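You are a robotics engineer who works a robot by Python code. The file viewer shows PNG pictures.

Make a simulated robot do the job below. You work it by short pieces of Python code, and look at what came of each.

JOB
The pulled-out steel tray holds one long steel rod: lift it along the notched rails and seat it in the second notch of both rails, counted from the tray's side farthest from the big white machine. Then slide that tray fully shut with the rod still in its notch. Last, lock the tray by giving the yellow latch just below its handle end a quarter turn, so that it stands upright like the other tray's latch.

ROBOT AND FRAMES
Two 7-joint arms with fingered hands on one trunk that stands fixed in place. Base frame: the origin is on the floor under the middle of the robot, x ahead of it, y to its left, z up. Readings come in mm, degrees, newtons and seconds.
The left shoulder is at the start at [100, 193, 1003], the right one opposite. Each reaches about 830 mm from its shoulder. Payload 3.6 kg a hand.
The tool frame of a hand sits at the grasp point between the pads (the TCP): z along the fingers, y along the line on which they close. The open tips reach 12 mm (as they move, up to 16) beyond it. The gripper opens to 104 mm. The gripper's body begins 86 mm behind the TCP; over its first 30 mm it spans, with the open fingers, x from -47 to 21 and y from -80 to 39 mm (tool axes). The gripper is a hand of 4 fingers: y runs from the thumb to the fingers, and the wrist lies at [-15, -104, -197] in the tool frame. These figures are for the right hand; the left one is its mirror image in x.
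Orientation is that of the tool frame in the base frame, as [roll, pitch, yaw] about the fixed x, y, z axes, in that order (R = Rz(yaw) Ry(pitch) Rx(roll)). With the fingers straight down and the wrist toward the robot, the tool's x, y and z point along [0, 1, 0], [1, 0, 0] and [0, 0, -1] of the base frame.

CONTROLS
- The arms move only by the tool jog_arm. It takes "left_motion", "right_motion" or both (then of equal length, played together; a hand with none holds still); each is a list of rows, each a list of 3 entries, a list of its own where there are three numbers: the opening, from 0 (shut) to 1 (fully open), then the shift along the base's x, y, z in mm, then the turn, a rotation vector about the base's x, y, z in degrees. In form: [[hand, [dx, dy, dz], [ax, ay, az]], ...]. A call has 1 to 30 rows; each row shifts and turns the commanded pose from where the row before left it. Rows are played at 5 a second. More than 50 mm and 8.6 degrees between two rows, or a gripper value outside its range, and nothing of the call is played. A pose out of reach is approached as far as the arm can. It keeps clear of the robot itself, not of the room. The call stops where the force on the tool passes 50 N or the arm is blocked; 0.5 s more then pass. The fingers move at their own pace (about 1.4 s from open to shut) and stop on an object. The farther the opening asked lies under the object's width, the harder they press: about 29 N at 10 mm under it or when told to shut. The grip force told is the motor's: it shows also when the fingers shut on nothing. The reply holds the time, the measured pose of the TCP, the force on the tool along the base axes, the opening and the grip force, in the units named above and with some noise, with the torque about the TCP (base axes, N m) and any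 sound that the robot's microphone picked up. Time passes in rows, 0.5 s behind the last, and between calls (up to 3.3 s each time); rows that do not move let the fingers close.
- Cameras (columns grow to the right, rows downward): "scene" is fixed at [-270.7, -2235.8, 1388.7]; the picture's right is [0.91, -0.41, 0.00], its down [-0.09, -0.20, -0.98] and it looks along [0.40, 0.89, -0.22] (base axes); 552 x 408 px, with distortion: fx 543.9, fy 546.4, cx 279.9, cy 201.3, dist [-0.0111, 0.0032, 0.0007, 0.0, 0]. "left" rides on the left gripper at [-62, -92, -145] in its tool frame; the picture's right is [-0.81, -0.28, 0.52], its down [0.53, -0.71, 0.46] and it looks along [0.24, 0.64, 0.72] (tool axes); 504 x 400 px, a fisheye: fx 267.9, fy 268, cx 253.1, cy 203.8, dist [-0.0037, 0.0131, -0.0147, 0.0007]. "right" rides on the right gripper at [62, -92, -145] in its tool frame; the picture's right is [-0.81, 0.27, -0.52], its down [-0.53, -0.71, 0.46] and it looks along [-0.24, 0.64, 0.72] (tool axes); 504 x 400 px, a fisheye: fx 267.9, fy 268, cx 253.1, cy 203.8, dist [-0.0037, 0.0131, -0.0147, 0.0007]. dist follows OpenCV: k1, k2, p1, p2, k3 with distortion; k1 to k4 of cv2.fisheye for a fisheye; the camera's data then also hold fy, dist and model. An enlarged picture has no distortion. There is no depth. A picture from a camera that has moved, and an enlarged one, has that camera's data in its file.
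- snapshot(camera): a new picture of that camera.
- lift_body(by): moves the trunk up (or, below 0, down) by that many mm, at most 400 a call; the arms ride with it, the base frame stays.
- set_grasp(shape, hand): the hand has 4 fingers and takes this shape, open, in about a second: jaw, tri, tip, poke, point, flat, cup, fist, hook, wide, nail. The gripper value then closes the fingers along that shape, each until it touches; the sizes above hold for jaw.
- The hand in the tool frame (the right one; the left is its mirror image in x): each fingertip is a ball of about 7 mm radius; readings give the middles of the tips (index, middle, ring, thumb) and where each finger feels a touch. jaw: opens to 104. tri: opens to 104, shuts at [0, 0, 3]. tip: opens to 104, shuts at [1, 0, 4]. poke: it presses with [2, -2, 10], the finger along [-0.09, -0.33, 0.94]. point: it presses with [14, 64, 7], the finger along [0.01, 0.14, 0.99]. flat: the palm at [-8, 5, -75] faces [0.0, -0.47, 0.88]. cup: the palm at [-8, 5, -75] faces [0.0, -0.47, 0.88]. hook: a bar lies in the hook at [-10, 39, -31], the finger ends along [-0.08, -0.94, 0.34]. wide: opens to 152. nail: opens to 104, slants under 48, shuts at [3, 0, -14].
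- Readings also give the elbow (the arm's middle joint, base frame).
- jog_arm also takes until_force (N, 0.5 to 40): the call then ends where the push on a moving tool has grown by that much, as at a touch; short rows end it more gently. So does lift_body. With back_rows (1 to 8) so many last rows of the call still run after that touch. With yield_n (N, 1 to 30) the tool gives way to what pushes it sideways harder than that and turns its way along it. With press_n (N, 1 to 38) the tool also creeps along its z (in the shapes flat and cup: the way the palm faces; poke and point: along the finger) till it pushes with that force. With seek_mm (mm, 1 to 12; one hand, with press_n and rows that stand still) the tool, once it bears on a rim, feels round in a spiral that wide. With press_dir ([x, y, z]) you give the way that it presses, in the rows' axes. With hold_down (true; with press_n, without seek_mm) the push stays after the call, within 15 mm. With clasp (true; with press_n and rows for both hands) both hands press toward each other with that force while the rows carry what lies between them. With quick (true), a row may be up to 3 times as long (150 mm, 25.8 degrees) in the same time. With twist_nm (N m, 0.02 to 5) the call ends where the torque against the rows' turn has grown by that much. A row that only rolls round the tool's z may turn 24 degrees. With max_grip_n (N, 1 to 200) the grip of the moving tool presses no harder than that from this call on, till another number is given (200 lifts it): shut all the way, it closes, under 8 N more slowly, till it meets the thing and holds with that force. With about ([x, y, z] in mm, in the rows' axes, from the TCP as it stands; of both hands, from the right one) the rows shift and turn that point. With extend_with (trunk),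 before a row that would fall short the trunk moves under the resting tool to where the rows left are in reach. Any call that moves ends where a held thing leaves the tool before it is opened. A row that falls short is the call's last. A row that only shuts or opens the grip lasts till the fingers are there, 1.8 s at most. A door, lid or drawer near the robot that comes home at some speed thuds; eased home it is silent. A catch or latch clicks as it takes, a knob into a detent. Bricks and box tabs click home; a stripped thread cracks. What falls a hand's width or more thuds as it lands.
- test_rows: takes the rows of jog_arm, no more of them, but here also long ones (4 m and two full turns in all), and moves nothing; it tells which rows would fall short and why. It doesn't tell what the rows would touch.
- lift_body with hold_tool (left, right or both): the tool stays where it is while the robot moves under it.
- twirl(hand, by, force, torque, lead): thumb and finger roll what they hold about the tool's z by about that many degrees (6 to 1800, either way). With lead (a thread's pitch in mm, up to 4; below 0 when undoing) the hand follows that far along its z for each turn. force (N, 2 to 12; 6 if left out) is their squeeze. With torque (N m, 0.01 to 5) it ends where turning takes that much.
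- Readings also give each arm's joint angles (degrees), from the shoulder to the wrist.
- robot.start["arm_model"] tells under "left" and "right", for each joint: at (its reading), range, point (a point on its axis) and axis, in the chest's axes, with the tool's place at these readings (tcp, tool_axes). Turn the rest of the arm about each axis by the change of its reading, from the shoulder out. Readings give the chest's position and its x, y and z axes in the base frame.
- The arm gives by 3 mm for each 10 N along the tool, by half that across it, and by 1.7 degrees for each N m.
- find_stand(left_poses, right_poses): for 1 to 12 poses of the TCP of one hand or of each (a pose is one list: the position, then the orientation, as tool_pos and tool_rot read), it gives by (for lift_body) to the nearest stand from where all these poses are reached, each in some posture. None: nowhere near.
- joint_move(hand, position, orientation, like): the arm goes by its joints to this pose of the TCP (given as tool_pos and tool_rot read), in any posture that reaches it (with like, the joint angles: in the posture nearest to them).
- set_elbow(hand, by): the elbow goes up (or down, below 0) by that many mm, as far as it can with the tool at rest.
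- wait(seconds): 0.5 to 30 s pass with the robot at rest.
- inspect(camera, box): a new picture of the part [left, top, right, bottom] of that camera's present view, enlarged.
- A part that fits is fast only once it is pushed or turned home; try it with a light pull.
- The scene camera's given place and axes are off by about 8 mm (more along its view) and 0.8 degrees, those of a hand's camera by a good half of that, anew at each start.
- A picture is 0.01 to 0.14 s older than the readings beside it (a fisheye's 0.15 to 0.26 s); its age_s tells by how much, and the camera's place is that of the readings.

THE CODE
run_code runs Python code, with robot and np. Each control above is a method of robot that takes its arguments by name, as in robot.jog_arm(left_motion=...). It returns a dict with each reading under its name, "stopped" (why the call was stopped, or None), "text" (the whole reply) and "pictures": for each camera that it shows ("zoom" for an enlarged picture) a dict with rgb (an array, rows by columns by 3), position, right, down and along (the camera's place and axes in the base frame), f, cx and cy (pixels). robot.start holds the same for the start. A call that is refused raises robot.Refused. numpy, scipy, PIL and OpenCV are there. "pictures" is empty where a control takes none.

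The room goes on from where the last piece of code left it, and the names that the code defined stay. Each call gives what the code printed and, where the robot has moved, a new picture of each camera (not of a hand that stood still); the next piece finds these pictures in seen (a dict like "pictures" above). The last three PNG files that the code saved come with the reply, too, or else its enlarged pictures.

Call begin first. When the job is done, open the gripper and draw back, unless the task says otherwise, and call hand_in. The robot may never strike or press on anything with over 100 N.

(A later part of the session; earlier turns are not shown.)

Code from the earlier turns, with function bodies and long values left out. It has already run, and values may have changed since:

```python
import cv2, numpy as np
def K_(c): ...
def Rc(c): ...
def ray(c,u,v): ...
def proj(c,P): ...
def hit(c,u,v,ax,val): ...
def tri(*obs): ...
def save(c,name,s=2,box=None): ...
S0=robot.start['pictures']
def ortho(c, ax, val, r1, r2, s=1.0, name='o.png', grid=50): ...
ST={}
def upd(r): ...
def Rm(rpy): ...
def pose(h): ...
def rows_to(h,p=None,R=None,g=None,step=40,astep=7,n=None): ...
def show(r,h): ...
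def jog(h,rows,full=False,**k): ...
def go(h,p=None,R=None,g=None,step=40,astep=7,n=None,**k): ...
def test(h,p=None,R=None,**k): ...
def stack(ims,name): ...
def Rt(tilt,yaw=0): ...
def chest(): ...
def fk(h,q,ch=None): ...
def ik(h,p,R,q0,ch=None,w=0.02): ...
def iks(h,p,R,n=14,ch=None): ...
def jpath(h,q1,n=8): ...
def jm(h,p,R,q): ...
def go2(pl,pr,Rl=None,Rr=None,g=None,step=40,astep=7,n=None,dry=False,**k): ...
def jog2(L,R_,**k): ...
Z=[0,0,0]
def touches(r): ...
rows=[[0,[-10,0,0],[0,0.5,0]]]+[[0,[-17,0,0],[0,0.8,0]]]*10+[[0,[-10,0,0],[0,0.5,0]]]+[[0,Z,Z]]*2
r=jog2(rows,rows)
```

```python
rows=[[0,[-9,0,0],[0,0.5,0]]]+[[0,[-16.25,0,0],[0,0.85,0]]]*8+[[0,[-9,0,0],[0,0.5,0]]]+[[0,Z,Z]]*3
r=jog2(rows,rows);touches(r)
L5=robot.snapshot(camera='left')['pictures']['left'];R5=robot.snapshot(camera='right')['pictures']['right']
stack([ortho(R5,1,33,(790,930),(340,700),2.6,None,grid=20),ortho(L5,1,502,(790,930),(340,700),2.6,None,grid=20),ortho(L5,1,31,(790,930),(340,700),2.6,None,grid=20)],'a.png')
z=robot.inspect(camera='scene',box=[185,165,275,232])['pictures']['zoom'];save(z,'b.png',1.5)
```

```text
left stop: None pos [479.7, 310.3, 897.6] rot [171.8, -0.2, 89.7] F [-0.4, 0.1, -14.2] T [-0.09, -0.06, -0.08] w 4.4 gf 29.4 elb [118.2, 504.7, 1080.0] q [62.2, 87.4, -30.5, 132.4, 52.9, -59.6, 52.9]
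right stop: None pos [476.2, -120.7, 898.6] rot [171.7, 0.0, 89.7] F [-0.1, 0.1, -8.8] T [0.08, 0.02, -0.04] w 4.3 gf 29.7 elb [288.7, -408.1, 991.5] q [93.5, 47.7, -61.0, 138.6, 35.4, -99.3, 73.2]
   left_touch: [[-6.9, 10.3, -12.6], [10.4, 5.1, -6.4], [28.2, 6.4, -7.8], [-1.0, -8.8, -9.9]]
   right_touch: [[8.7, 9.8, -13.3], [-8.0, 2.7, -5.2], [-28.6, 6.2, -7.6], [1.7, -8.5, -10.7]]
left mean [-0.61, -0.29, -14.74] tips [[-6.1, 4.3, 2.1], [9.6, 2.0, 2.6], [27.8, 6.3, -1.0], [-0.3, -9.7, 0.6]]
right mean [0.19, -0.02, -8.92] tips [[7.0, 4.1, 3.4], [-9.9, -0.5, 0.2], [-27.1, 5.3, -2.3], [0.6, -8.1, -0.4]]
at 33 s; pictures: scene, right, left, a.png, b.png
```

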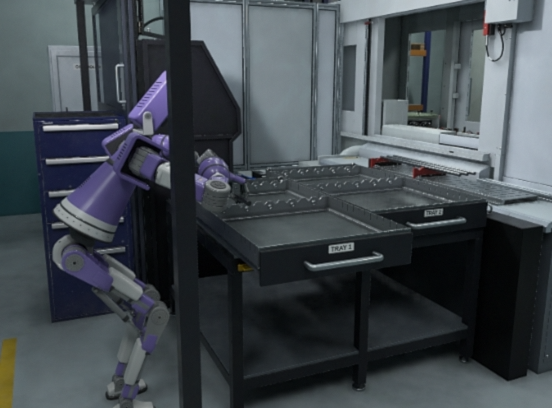

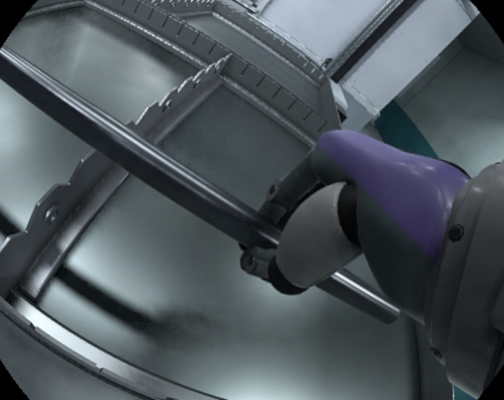

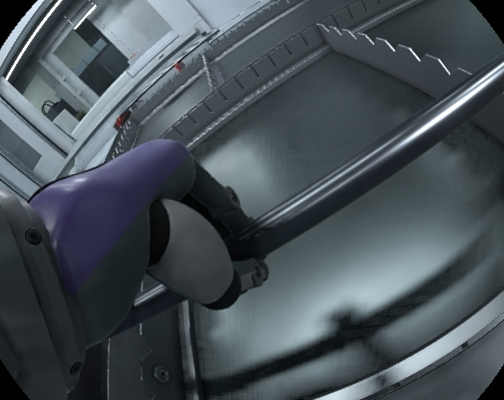

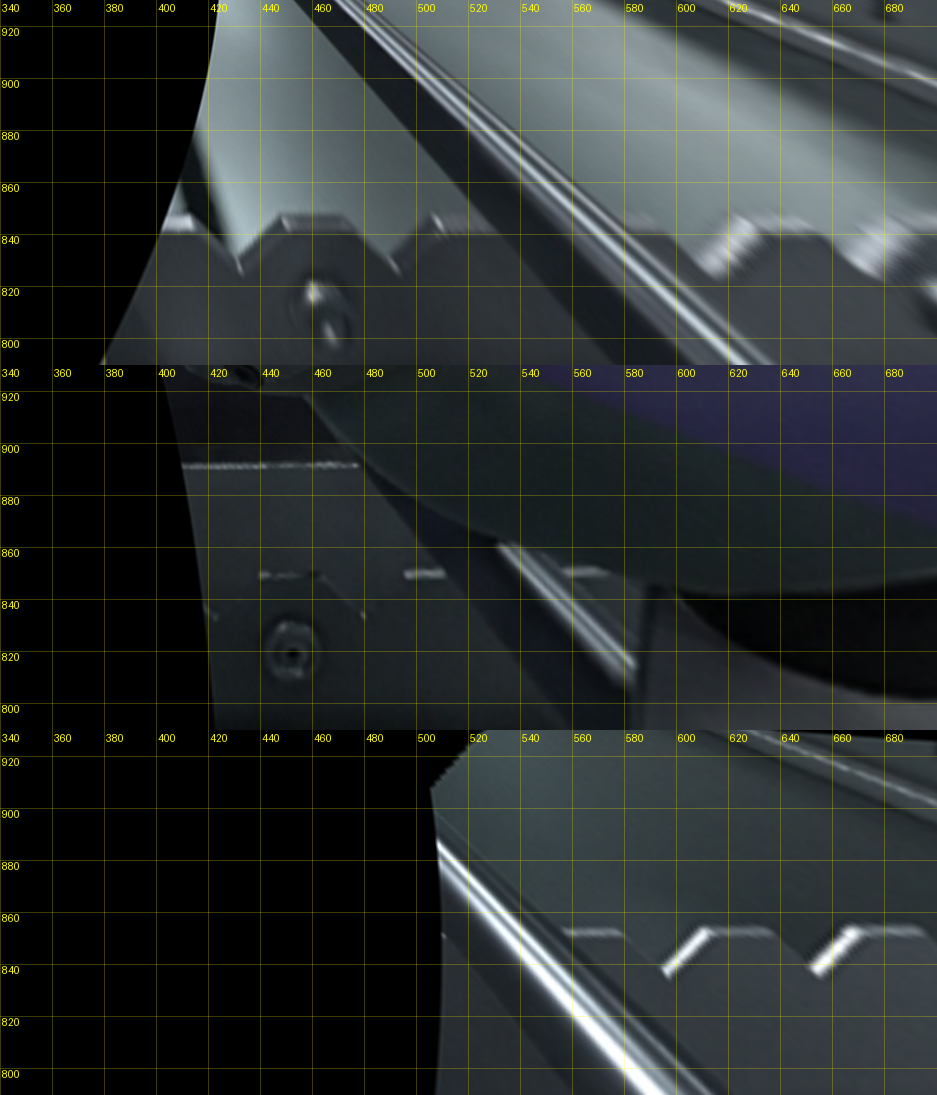

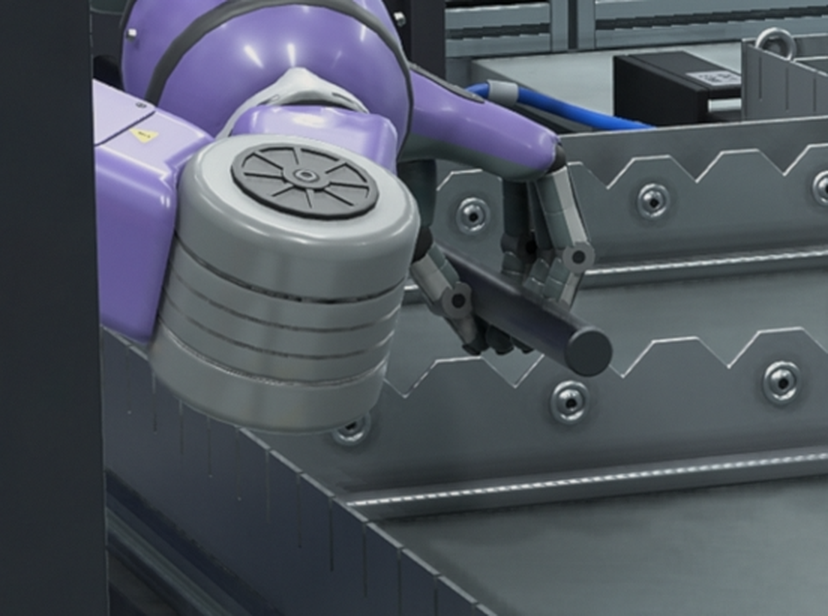

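```python
r=jog2([[0,[1,0,-10],Z]]*3+[[0,Z,Z]]*2,[[0,[2,0,-10],Z]]*3+[[0,Z,Z]]*2);touches(r)
r=jog2([[0,[0,0,-2.5],Z]]*13,[[0,[0,0,-2.5],Z]]*13,until_force=5)
r=upd(robot.wait(seconds=0.6));show(r,'left');show(r,'right');touches(r)
```

```text
left stop: None pos [483.7, 310.6, 869.0] rot [171.8, -0.1, 89.7] F [0.0, -1.7, -13.8] T [-0.11, -0.03, -0.08] w 4.0 gf 29.0 elb [122.0, 501.4, 1067.0] q [58.9, 85.5, -32.8, 131.1, 47.0, -57.0, 54.7]
right stop: None pos [481.6, -120.7, 868.5] rot [171.6, -0.2, 90.0] F [0.1, 1.4, -7.8] T [0.09, -0.05, -0.08] w 4.4 gf 29.1 elb [279.3, -412.0, 977.9] q [89.5, 48.5, -63.2, 137.1, 30.4, -94.9, 72.9]
   left_touch: [[-7.0, 10.6, -11.9], [10.3, 5.1, -6.6], [27.4, 6.2, -7.4], [-1.7, -9.1, -10.3]]
   right_touch: [[8.8, 10.1, -12.5], [-8.0, 1.8, -5.3], [-28.5, 6.1, -9.1], [1.1, -8.9, -11.5]]
left mean [-0.46, -0.57, -15.28] tips [[-6.1, 4.3, 2.1], [9.8, 0.8, 3.0], [27.8, 6.3, -1.0], [-0.3, -9.7, 0.6]]
right mean [0.68, 0.56, -9.13] tips [[7.0, 4.1, 3.4], [-10.4, -1.0, -0.7], [-27.1, 5.3, -2.3], [0.6, -8.1, -0.4]]
left stop: None pos [482.0, 311.3, 837.1] rot [171.8, -0.2, 89.8] F [2.8, 0.8, -11.6] T [-0.07, -0.03, -0.04] w 4.0 gf 29.2 elb [123.9, 501.0, 1057.8] q [55.4, 84.5, -34.9, 130.1, 40.9, -54.0, 57.4]
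right stop: None pos [483.2, -121.2, 835.8] rot [171.6, -0.2, 90.1] F [-0.1, -1.0, -10.8] T [0.09, -0.01, -0.07] w 4.3 gf 29.0 elb [270.7, -412.2, 963.2] q [86.7, 48.9, -66.6, 135.4, 25.4, -91.1, 73.9]
   left_touch: [[-7.0, 10.8, -13.8], [9.6, 5.4, -6.3], [27.1, 5.9, -7.1], [-1.0, -9.5, -11.5]]
   right_touch: [[8.6, 10.6, -12.7], [-7.0, 2.5, -4.9], [-27.6, 5.8, -9.0], [0.2, -8.8, -11.2]]
left stop: None pos [482.0, 311.2, 837.2] rot [171.8, -0.2, 89.8] F [1.9, 0.6, -11.9] T [-0.1, -0.02, -0.02] w 4.0 gf 28.9 elb [123.9, 501.0, 1057.8] q [55.4, 84.5, -34.9, 130.2, 40.9, -54.0, 57.4]
right stop: None pos [483.2, -121.0, 835.9] rot [171.6, -0.2, 90.1] F [-0.5, -0.8, -9.0] T [0.12, -0.04, -0.03] w 3.6 gf 29.0 elb [271.4, -409.8, 963.6] q [86.7, 48.9, -66.6, 135.4, 25.4, -91.0, 73.9]
left mean [1.14, 0.4, -12.26] tips [[-6.1, 4.3, 2.1], [9.8, 0.8, 3.0], [26.7, 6.3, -0.9], [-0.8, -8.1, 1.4]]
right mean [-0.42, 0.04, -9.35] tips [[6.9, 2.1, 2.5], [-11.2, -1.2, 0.3], [-27.2, 5.4, -3.3], [0.6, -8.1, -0.4]]
at 38 s; pictures: scene, right, left
```

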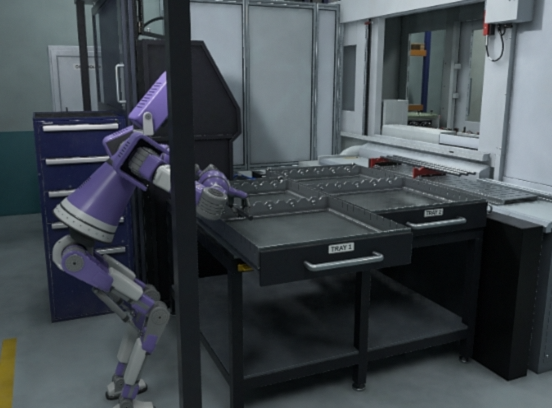

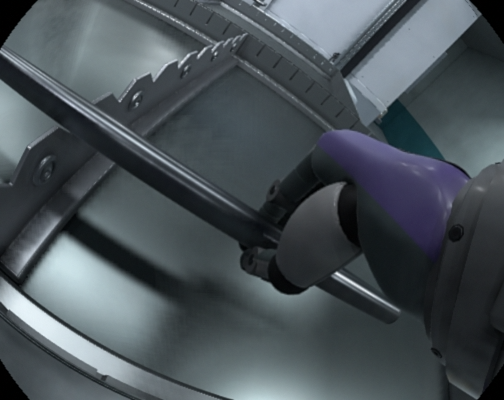

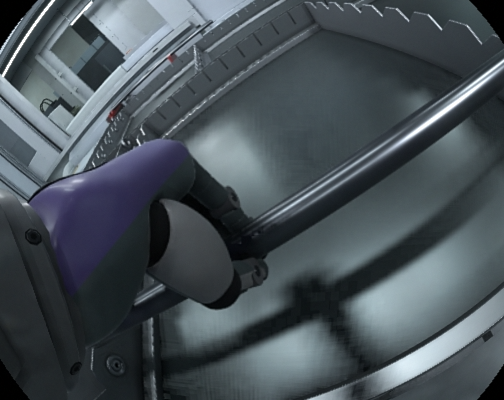

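```python
for i in range(5):
    fl,fr=ST['left_mean force'],ST['right_mean force']
    if fl[2]>-3 and fr[2]>-3:break
    dl=[float(np.clip(fl[0]*0.2,-1,1)),0,-1.5 if fl[2]<-3 else 0];dr=[float(np.clip(fr[0]*0.2,-1,1)),0,-1.5 if fr[2]<-3 else 0]
    r=upd(robot.jog_arm(left_motion=[[0,dl,Z]]+[[0,Z,Z]]*3,right_motion=[[0,dr,Z]]+[[0,Z,Z]]*3))
    print(r['stopped'],r['left_tool_pos'],r['left_mean force'],r['right_tool_pos'],r['right_mean force'])
z=robot.inspect(camera='right',box=[0,50,160,210])
z=robot.inspect(camera='scene',box=[195,175,275,235])
```

```text
None [481.5, 310.2, 836.9] [2.0, -0.05, -11.09] [482.3, -121.2, 835.3] [-0.6, 0.01, -10.04]
None [483.3, 312.1, 834.4] [2.42, -1.2, -10.78] [483.4, -120.3, 833.8] [-0.27, 0.38, -9.62]
None [484.3, 311.4, 834.0] [1.52, -0.6, -9.17] [484.2, -120.3, 834.3] [2.82, 1.98, -7.45]
None [484.3, 311.4, 833.5] [2.33, 0.61, -8.58] [486.4, -121.1, 831.9] [3.78, 0.17, -5.22]
None [484.2, 311.2, 832.0] [3.16, 0.58, -7.54] [486.5, -121.2, 831.5] [3.64, 0.03, -4.16]
at 43 s; pictures: scene, right, left, 078_zoom.png, 079_zoom.png
```

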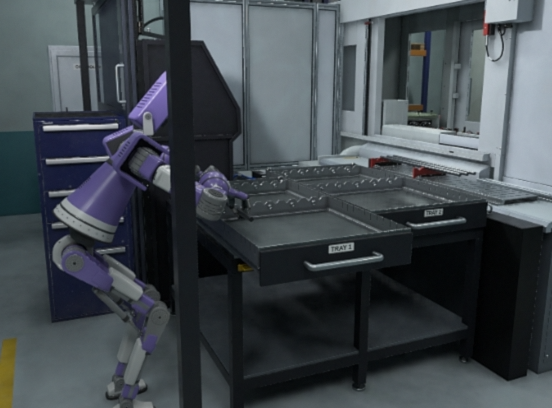

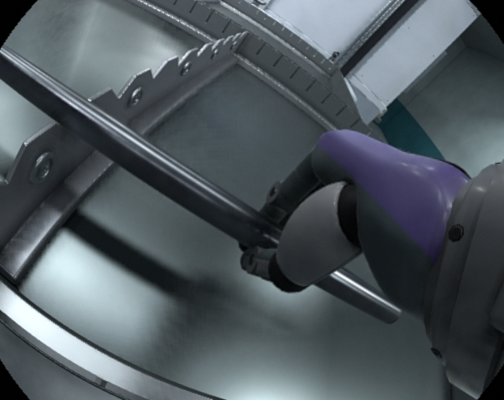

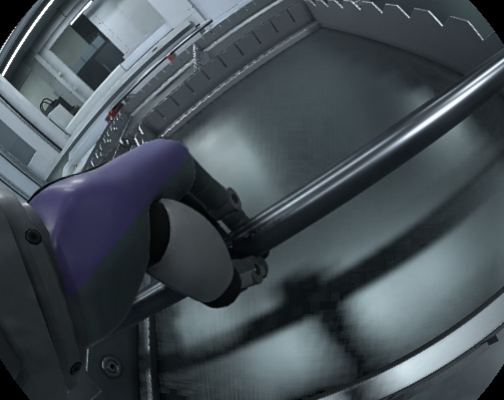

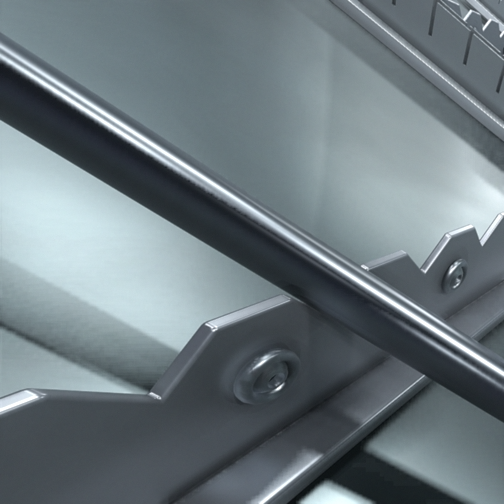

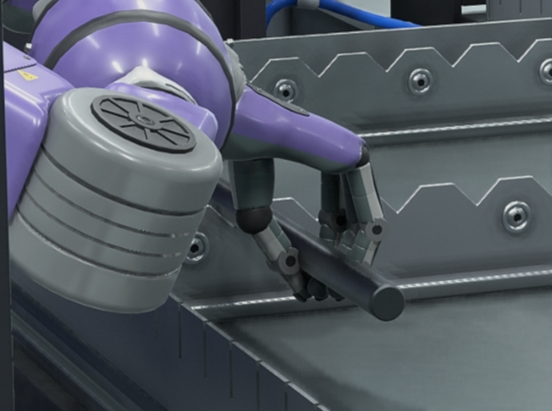

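```python
for i in range(6):
    fl,fr=ST['left_mean force'],ST['right_mean force']
    if fl[2]>-2.5 and fr[2]>-2.5 and abs(fl[0])<2 and abs(fr[0])<2:break
    dl=[float(np.clip(fl[0]*0.4,-1.5,1.5)),0,-1.5 if fl[2]<-2.5 else 0];dr=[float(np.clip(fr[0]*0.4,-1.5,1.5)),0,-1.2 if fr[2]<-2.5 else 0]
    r=upd(robot.jog_arm(left_motion=[[0,dl,Z]]+[[0,Z,Z]]*3,right_motion=[[0,dr,Z]]+[[0,Z,Z]]*3))
    print(r['stopped'],r['left_tool_pos'],r['left_mean force'],r['right_tool_pos'],r['right_mean force'])
```

```text
None [485.9, 310.8, 830.3] [2.07, 1.18, -5.46] [486.2, -122.0, 831.3] [0.73, 1.95, -0.06]
None [485.4, 310.7, 830.6] [1.55, 2.1, -3.92] [486.4, -121.9, 830.9] [-0.47, 0.02, 0.0]
None [486.4, 310.4, 828.4] [0.02, 2.49, -1.5] [486.2, -122.0, 830.9] [2.82, 1.19, -0.02]
None [486.4, 310.4, 828.4] [0.77, 2.55, -2.23] [486.4, -121.8, 831.0] [0.03, -0.12, -2.0]
at 47 s; pictures: scene
```

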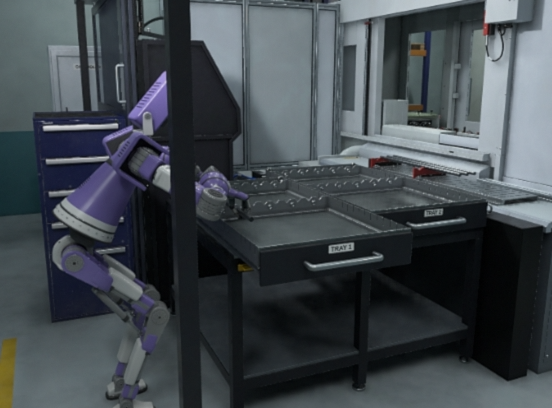

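```python
r=jog2([[0.2,Z,Z],[0.35,Z,Z],[0.55,Z,Z],[0.55,Z,Z]],[[0.2,Z,Z],[0.35,Z,Z],[0.55,Z,Z],[0.55,Z,Z]])
rows=[[0.55,[0,0,8],Z]]*4
r=jog2(rows,rows,until_force=6)
if not r['stopped']:
    r=go2([500,340,960],[500,-130,960],step=25)
L6=robot.snapshot(camera='left')['pictures']['left'];R6=robot.snapshot(camera='right')['pictures']['right']
stack([ortho(L6,2,846,(340,700),(-350,650),1.2,None),ortho(R6,2,846,(340,700),(-350,650),1.2,None)],'a.png')
z=robot.inspect(camera='scene',box=[190,170,280,237])['pictures']['zoom'];save(z,'b.png',1.5)
```

```text
left stop: None pos [486.6, 310.3, 830.8] rot [172.2, -0.1, 90.1] F [-0.5, -0.3, 0.1] T [0.0, -0.01, -0.01] w 56.0 gf 0.0 elb [129.6, 499.4, 1044.3] q [55.3, 82.1, -35.2, 128.7, 39.9, -54.9, 56.5]
right stop: None pos [486.1, -119.7, 829.0] rot [171.9, 0.0, 90.0] F [0.2, 0.8, -0.4] T [-0.02, 0.01, -0.01] w 55.8 gf 0.1 elb [268.8, -410.1, 965.4] q [85.9, 48.3, -66.8, 134.0, 24.3, -90.2, 73.5]
left stop: None pos [487.6, 309.3, 855.6] rot [172.2, -0.2, 90.1] F [-0.9, 0.8, 0.4] T [0.03, -0.01, 0.0] w 56.0 gf 0.0 elb [130.2, 498.8, 1052.4] q [58.1, 83.1, -33.0, 129.7, 45.1, -57.7, 54.2]
right stop: None pos [487.2, -121.3, 860.7] rot [171.7, -0.1, 89.9] F [1.3, -1.4, -0.5] T [0.03, -0.02, 0.02] w 55.8 gf 0.1 elb [280.3, -408.2, 972.8] q [89.0, 47.9, -63.7, 135.5, 29.2, -93.8, 72.4]
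left stop: None pos [499.1, 341.2, 962.1] rot [172.2, -0.1, 90.1] F [0.4, 0.1, 0.4] T [-0.01, -0.01, -0.01] w 56.0 gf 0.1 elb [128.3, 503.1, 1074.3] q [69.7, 84.6, -23.5, 124.3, 66.2, -67.7, 39.7]
right stop: None pos [502.9, -128.0, 960.0] rot [171.7, -0.1, 90.0] F [1.0, -1.6, 0.6] T [0.0, 0.0, 0.01] w 55.8 gf 0.1 elb [311.2, -398.0, 1018.9] q [101.4, 45.6, -54.5, 132.5, 45.8, -102.0, 67.4]
at 55 s; pictures: scene, right, left, a.png, b.png
```

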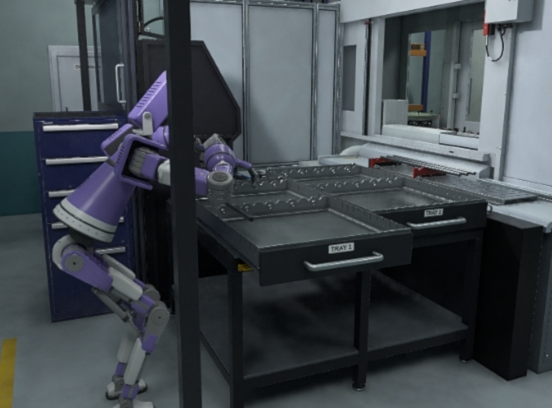

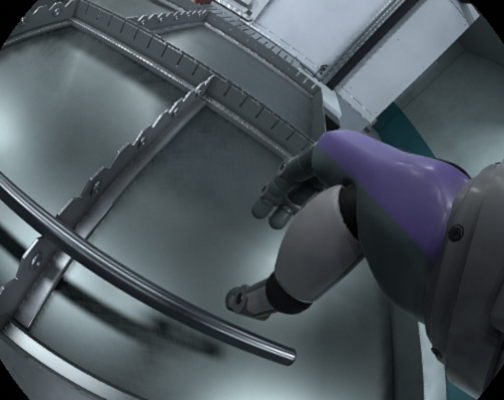

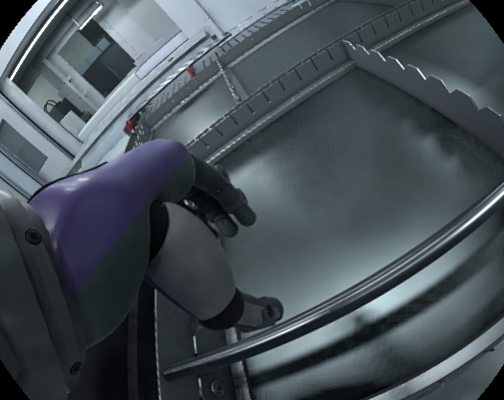

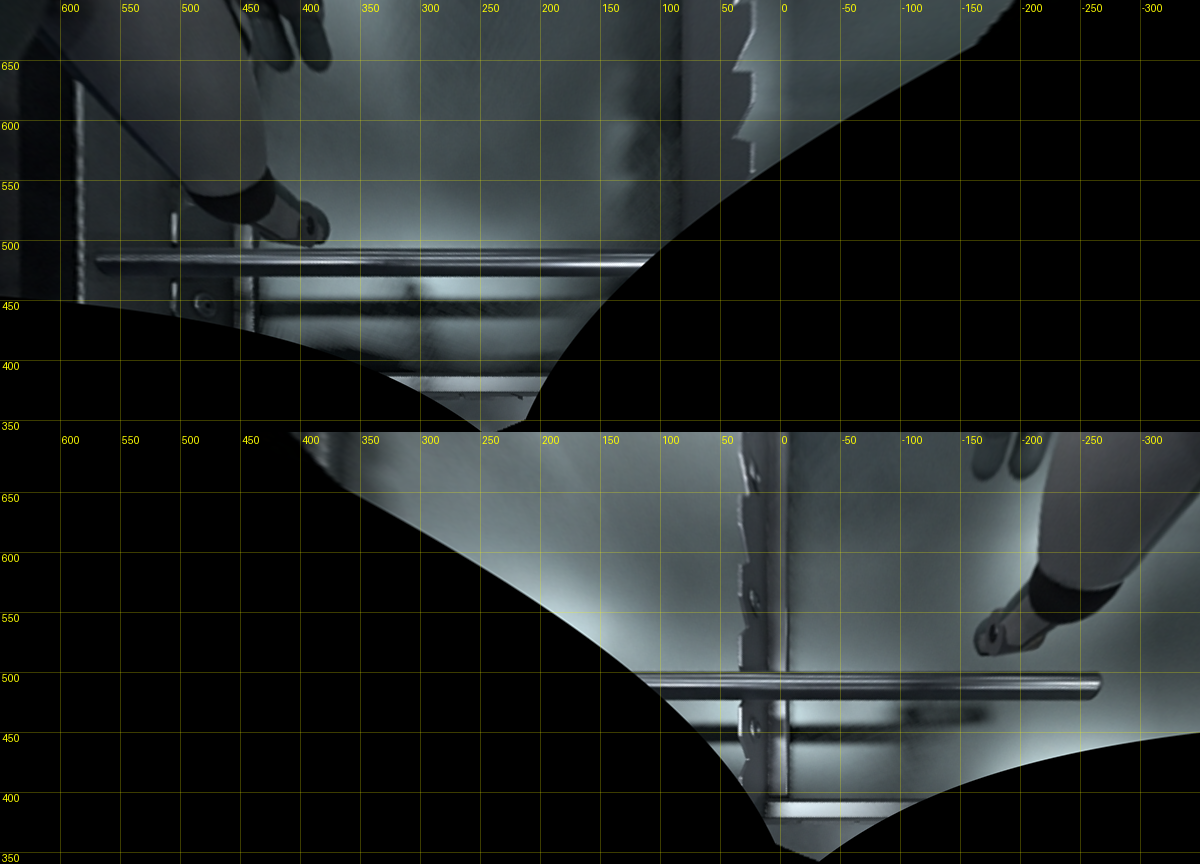

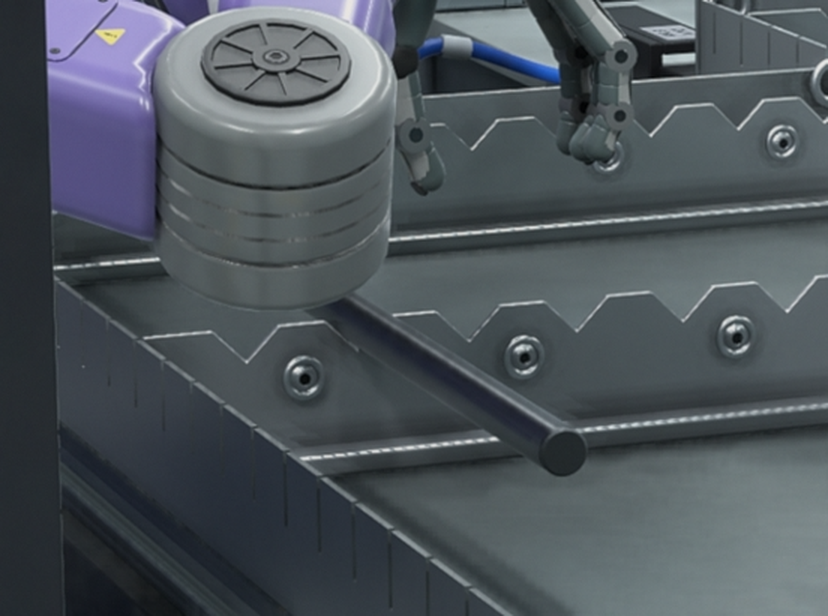

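```python
r=go('left',[520,330,1080],Rt(8))
test('right',[560,-560,1000],Rt(10,-35))
r=go('right',[520,-250,1010],Rt(10,-10),g=1.0)
r=go('right',[560,-560,1000],Rt(10,-35))
robot.wait(seconds=0.5)
R7=robot.snapshot(camera='right')['pictures']['right']
ortho(R7,2,850,(300,1050),(-900,-200),1.2,'a.png')
zs=robot.inspect(camera='scene',box=[220,190,430,330])['pictures']['zoom']
stack([ortho(zs,1,-625,(650,900),(300,1050),1.4,None),ortho(zs,1,-675,(650,900),(300,1050),1.4,None)],'b.png')
```

```text
left stop: None pos [520.0, 329.6, 1078.0] rot [172.0, -0.1, 89.7] F [0.2, 0.7, -0.7] T [0.01, 0.01, 0.0] w 55.6 gf 0.0 elb [225.1, 469.5, 1057.1] q [98.6, 64.9, -23.8, 113.1, 67.8, -97.6, 30.8]
every row is in reach
right fingertips at the last pose, as now bent (base frame): [[591.0, -576.0, 1001.0], [582.0, -591.0, 1001.0], [572.0, -604.0, 1005.0], [529.0, -540.0, 989.0]]
right stop: None pos [517.1, -252.3, 1010.3] rot [170.3, -0.1, 79.8] F [0.0, 0.5, -0.4] T [-0.03, 0.01, -0.03] w 101.7 gf 0.0 elb [242.1, -457.2, 1055.1] q [102.8, 62.8, -45.5, 128.2, 54.5, -97.1, 60.5]
right stop: None pos [560.6, -557.4, 1000.1] rot [169.8, 0.1, 55.3] F [0.3, -0.7, -0.4] T [-0.02, -0.01, -0.02] w 101.7 gf 0.0 elb [168.3, -492.0, 1070.8] q [93.8, 77.3, -38.6, 88.2, 52.5, -75.5, 39.0]
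at 60 s; pictures: scene, right, left, a.png, b.png
```

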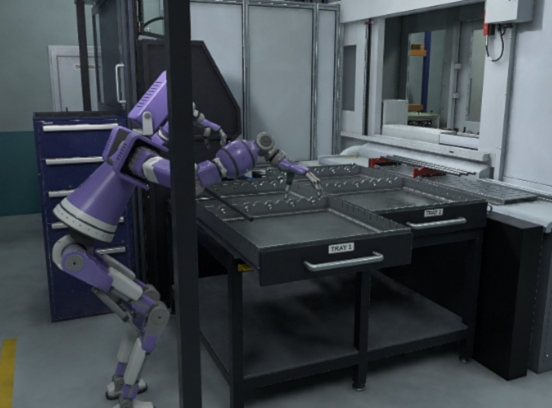

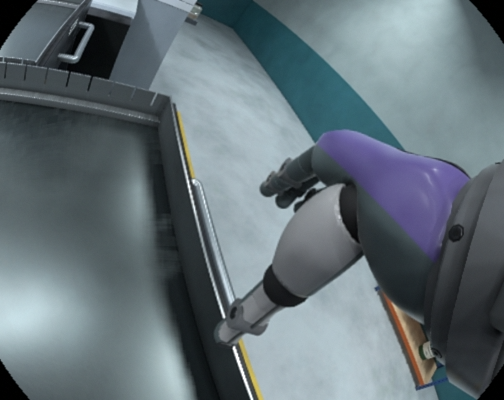

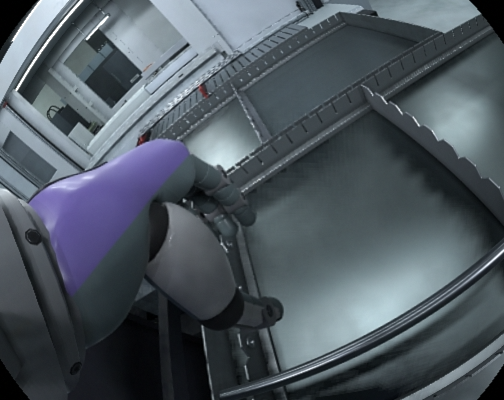

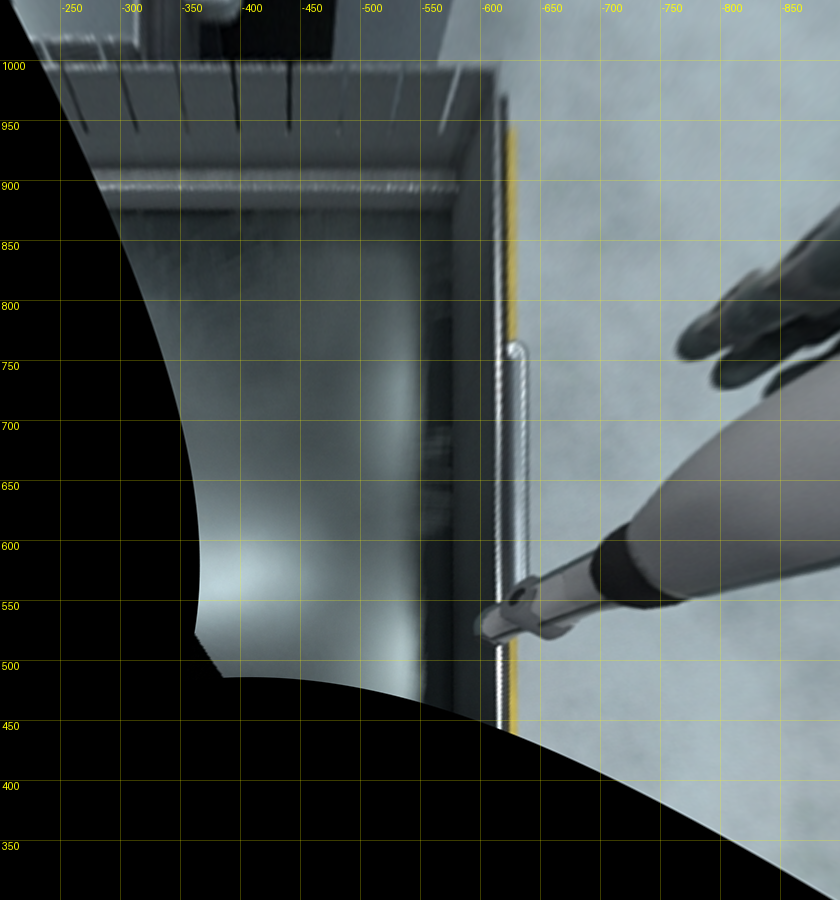

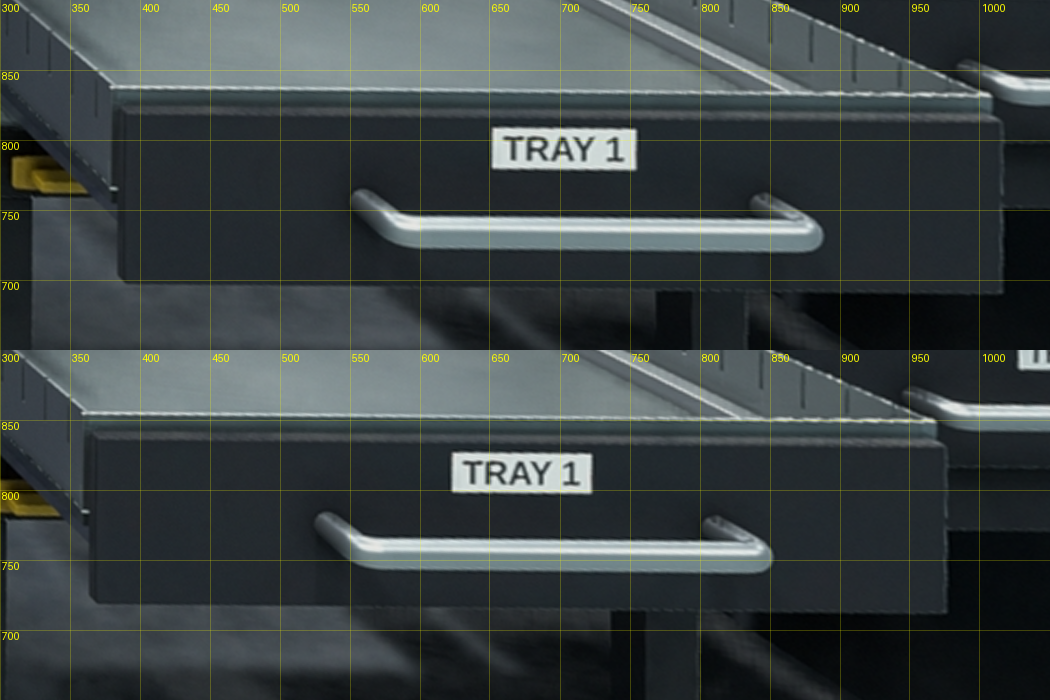

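```python
print(R7['position'],hit(R7,215,250,2,770))
zs2=robot.inspect(camera='scene',box=[200,220,320,310])['pictures']['zoom']
print('latch',tri((zs2,205,222),(S0['right'],153,262)))
test('right',[560,-615,1010],Rt(0,-90))
r=go('right',[545,-600,1010],Rt(0,-90),g=0.65)
r=upd(robot.lift_body(by=-90));show(r,'right');show(r,'left');print(r['chest position'])
R8=robot.snapshot(camera='right')['pictures']['right']
ortho(R8,2,851,(400,900),(-800,-450),2,'a.png',grid=20)
```

```text
[ 502.4 -439.8 1126.1] [ 680.8 -687.1  770. ]
latch (array([ 423.9, -340.3,  657.7]), [13.8, 13.8])
every row is in reach
right fingertips at the last pose, as now bent (base frame): [[567.0, -676.0, 1006.0], [550.0, -676.0, 1005.0], [533.0, -676.0, 1008.0], [561.0, -557.0, 1006.0]]
right stop: None pos [547.4, -600.3, 1008.4] rot [179.9, 0.1, -0.2] F [0.0, -0.1, -0.3] T [-0.02, 0.0, 0.01] w 69.0 gf 0.1 elb [274.8, -439.3, 1083.2] q [115.3, 56.0, -46.3, 57.7, 24.9, -108.3, 67.7]
right stop: None pos [546.3, -601.9, 919.6] rot [-180.0, -0.2, -0.1] F [-0.1, -0.1, 0.1] T [0.01, 0.0, 0.06] w 69.0 gf 0.0 elb [306.9, -423.3, 948.2] q [106.3, 49.2, -15.3, 64.0, 1.9, -113.6, 55.3]
left stop: None pos [519.4, 330.5, 990.6] rot [171.7, -0.2, 89.6] F [0.2, -0.3, 1.0] T [0.0, 0.0, 0.02] w 55.6 gf 0.0 elb [243.5, 469.1, 947.6] q [97.5, 62.9, -14.5, 116.5, 66.8, -102.5, 30.5]
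[84.3, 0.3, 1014.0]
at 64 s; pictures: scene, right, left, a.png
```

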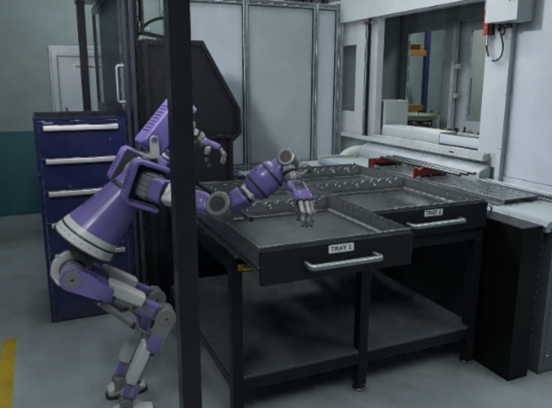

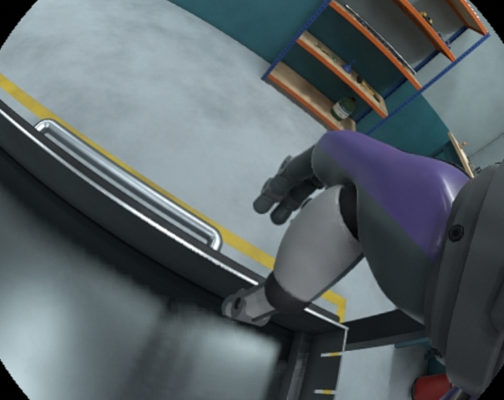

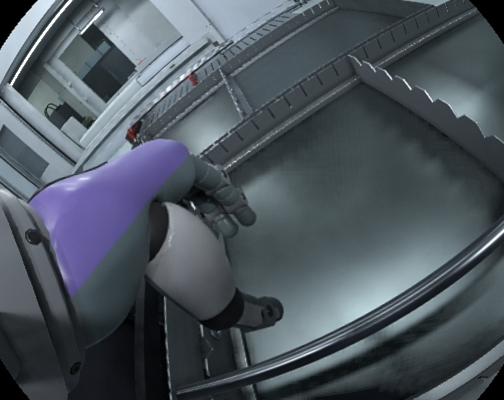

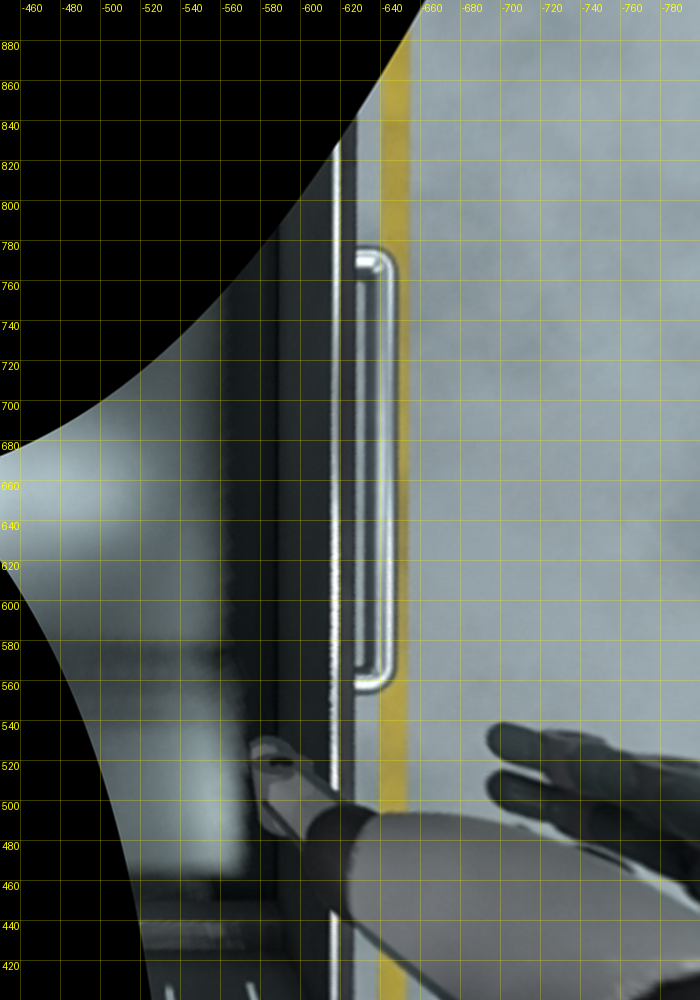

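```python
r=go('right',[550,-622,900],Rt(8,-90))
r=upd(robot.set_elbow(hand='right',by=70));show(r,'right')
test('right',[550,-626,818],Rt(8,-90))
r=go('right',[550,-626,860],Rt(8,-90),step=10,until_force=6)
print(fk('right',ST['right_joint angles'])[2])
z=robot.inspect(camera='scene',box=[200,160,360,280])['pictures']['zoom']
```

```text
right stop: None pos [549.1, -622.9, 898.9] rot [172.2, 0.3, -0.1] F [0.1, 0.4, -0.3] T [0.0, -0.03, 0.0] w 69.0 gf 0.1 elb [295.5, -429.4, 935.2] q [100.4, 50.6, -16.5, 66.8, -0.6, -108.2, 57.9]
right stop: None pos [549.7, -622.4, 899.0] rot [172.0, 0.2, 0.0] F [0.2, 1.6, 0.4] T [0.0, 0.02, 0.03] w 69.0 gf 0.0 elb [258.7, -463.9, 995.1] q [118.9, 63.8, -59.9, 66.6, 30.5, -103.2, 76.2]
every row is in reach
right fingertips at the last pose, as now bent (base frame): [[557.0, -666.0, 820.0], [540.0, -666.0, 820.0], [523.0, -666.0, 824.0], [551.0, -584.0, 809.0]]
right stop: None pos [550.9, -624.4, 860.4] rot [172.0, 0.2, 0.0] F [0.3, -0.2, 0.1] T [-0.02, 0.04, -0.01] w 69.0 gf 0.0 elb [253.7, -462.8, 978.4] q [113.4, 64.5, -59.4, 67.2, 31.4, -99.6, 79.7]
[[ 100.  -125.5 1002.2]
 [ 100.  -193.5 1002.2]
 [ 139.1 -278.   992.2]
 [ 255.9 -464.3  977.6]
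 [ 346.8 -493.6  993.2]
 [ 537.1 -495.2 1039.3]
 [ 536.7 -534.1 1000.4]]
at 69 s; pictures: scene, right, 111_zoom.png
```

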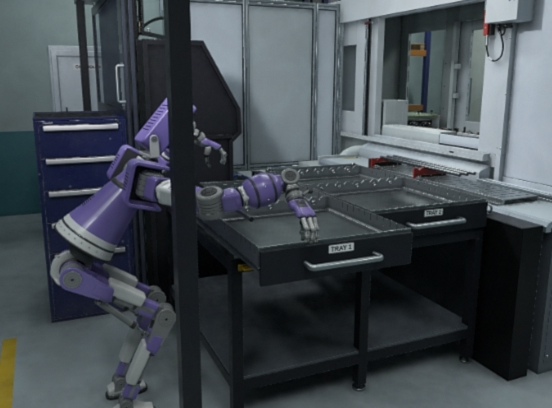

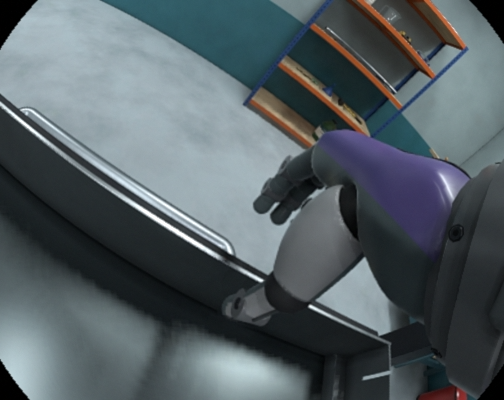

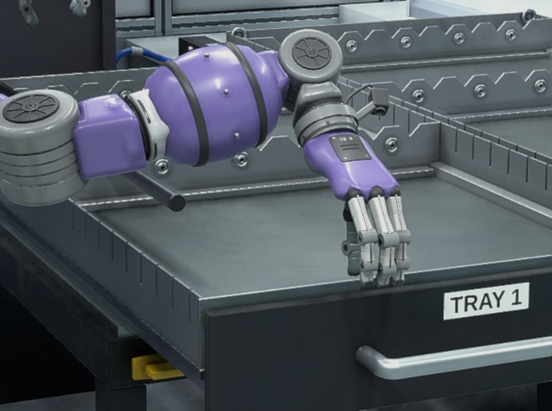

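```python
r=go('right',[550,-626,818],Rt(6,-90),step=8,until_force=6)
if not r['stopped']:
    r=jog('right',[[0.4,Z,Z],[0.0,Z,Z]]+[[0,Z,Z]]*3)
    print(r['right_fingertips'],r['right_mean force'])
    print(robot.test_rows(right_motion=[[0,[0,20,0],Z]]*16)['text'])
z=robot.inspect(camera='scene',box=[270,195,350,255])['pictures']['zoom']
```

```text
right stop: None pos [551.5, -626.3, 817.6] rot [174.0, -0.1, 0.0] F [-0.3, -1.0, 0.1] T [0.01, 0.0, 0.01] w 69.0 gf 0.0 elb [248.8, -465.2, 972.5] q [110.0, 65.4, -61.8, 66.5, 35.3, -94.8, 83.5]
right stop: None pos [550.1, -627.1, 818.5] rot [174.0, -0.1, 0.0] F [-1.6, -2.5, 1.6] T [0.07, -0.02, 0.03] w 8.7 gf 28.7 elb [249.3, -467.0, 969.7] q [109.9, 65.5, -61.7, 66.5, 35.3, -94.6, 83.4]
   right_touch: [[7.1, 4.1, 4.6], [-10.1, 4.1, 4.2], [-26.5, 3.4, 0.4], [-0.2, -15.8, 2.6]]
[[7.1, 6.5, 4.5], [-10.6, 8.1, 4.1], [-27.4, 8.6, 0.9], [-0.3, -21.1, 1.9]] [-0.19, -0.76, 0.35]
every row is in reach
right fingertips at the last pose, as now bent (base frame): [[557.0, -314.0, 814.0], [540.0, -315.0, 814.0], [523.0, -316.0, 818.0], [550.0, -286.0, 813.0]]
at 74 s; pictures: scene, right, 116_zoom.png
```

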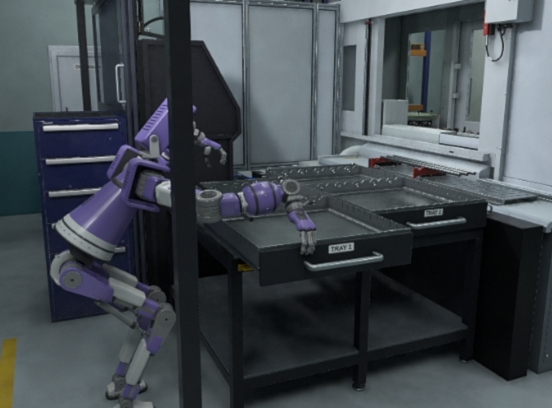

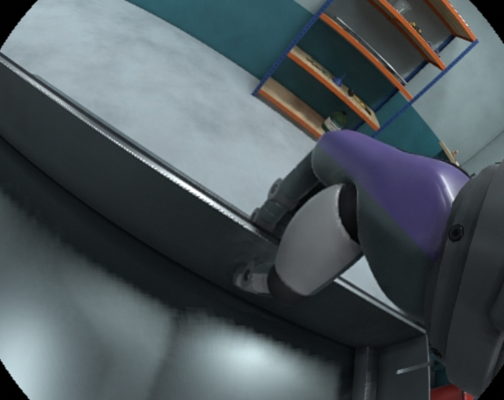

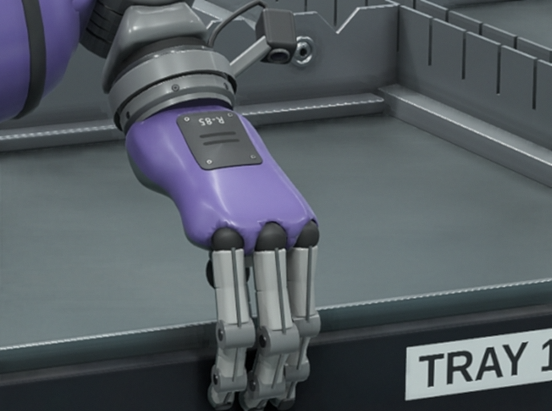

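```python
r=jog('right',[[0,[0,2,0],Z]]*3+[[0,[0,4,0],Z]]*11,until_force=30)
print(r['right_fingertips'])
L8=robot.snapshot(camera='left')['pictures']['left']
ortho(L8,2,848,(340,1050),(-350,950),0.9,'a.png')
```

```text
right stop: None pos [548.9, -580.5, 818.4] rot [173.6, -0.2, 0.0] F [3.0, -13.5, 2.5] T [-0.08, -0.03, 0.14] w 7.9 gf 28.7 elb [244.3, -465.9, 962.4] q [107.7, 65.8, -60.6, 76.9, 35.5, -101.8, 90.0]
   right_touch: [[7.4, 6.2, 3.9], [-11.2, 5.5, 4.1], [-27.1, 6.3, -0.1], [1.1, -14.4, 3.2]]
[[7.4, 9.2, 5.5], [-11.0, 10.1, 5.2], [-26.8, 10.3, 0.4], [0.5, -19.2, 1.8]]
at 78 s; pictures: scene, right, a.png
```

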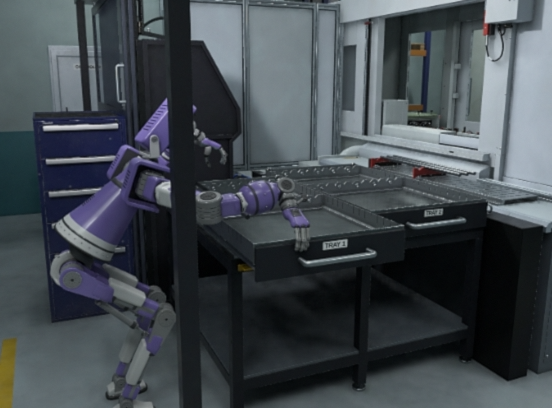

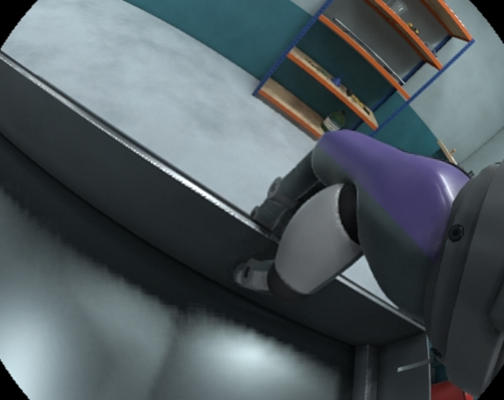

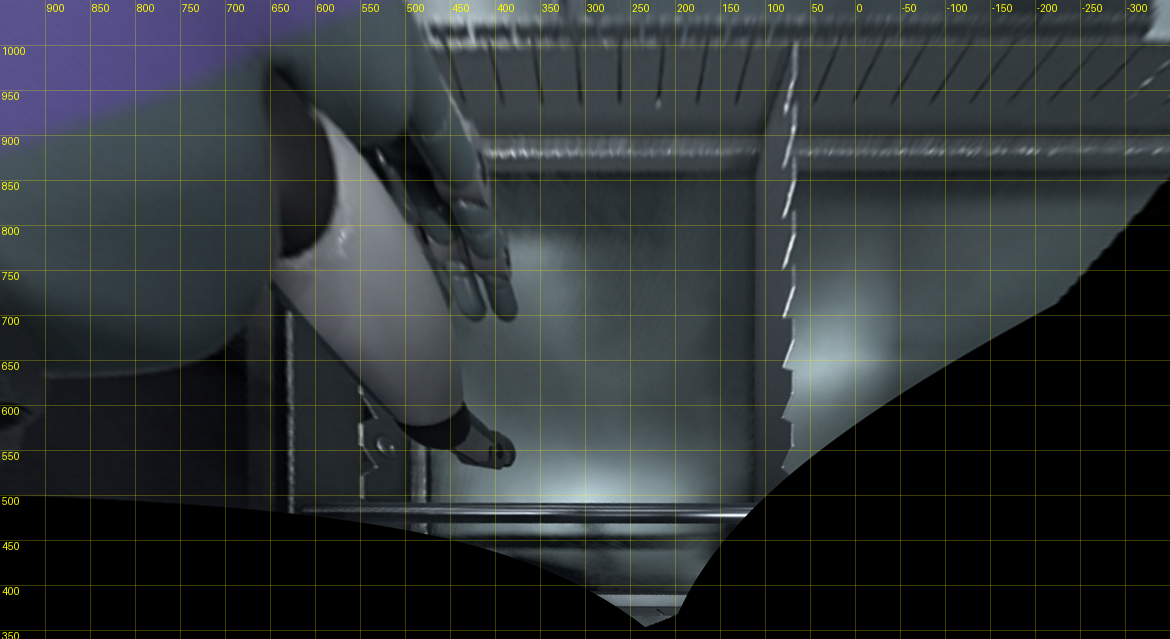

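```python
r=jog('right',[[0,[0,5,0],Z]]*22,until_force=25)
if not r['stopped'] and r['right_elbow'][2]>925:
    r=jog('right',[[0,[0,5,0],Z]]*20,until_force=25)
print(r['right_fingertips'])
print(fk('right',ST['right_joint angles'])[2])
z=robot.inspect(camera='scene',box=[190,160,370,295])['pictures']['zoom']
```

```text
right stop: None pos [549.2, -472.1, 819.1] rot [173.6, -0.2, -0.2] F [1.5, -12.2, 4.0] T [-0.03, -0.03, 0.15] w 8.0 gf 29.0 elb [270.2, -455.0, 960.4] q [111.2, 61.5, -66.6, 91.6, 40.1, -115.4, 105.1]
   right_touch: [[5.4, 6.3, 4.7], [-9.8, 6.5, 4.1], [-27.8, 6.0, 0.0], [-0.2, -13.8, 2.8]]
right stop: None pos [549.4, -370.6, 817.9] rot [173.7, -0.1, -0.3] F [1.4, -11.8, 2.6] T [0.01, -0.01, 0.06] w 8.3 gf 29.2 elb [310.2, -425.5, 1019.6] q [133.7, 53.3, -98.0, 98.2, 60.3, -115.7, 128.2]
   right_touch: [[6.2, 4.8, 4.1], [-10.0, 5.4, 4.5], [-27.8, 5.5, 0.2], [0.0, -15.0, 3.0]]
[[7.5, 8.5, 4.1], [-9.6, 10.2, 4.6], [-26.7, 9.6, 0.1], [-0.1, -18.7, 2.2]]
[[ 100.1 -125.2 1002.8]
 [ 100.1 -193.2 1002.8]
 [ 155.8 -268.3 1008.5]
 [ 309.1 -426.1 1020.1]
 [ 395.2 -382.2 1015.8]
 [ 534.5 -245.2 1003.1]
 [ 534.4 -282.8  963.1]]
at 87 s; pictures: scene, right, 123_zoom.png
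```

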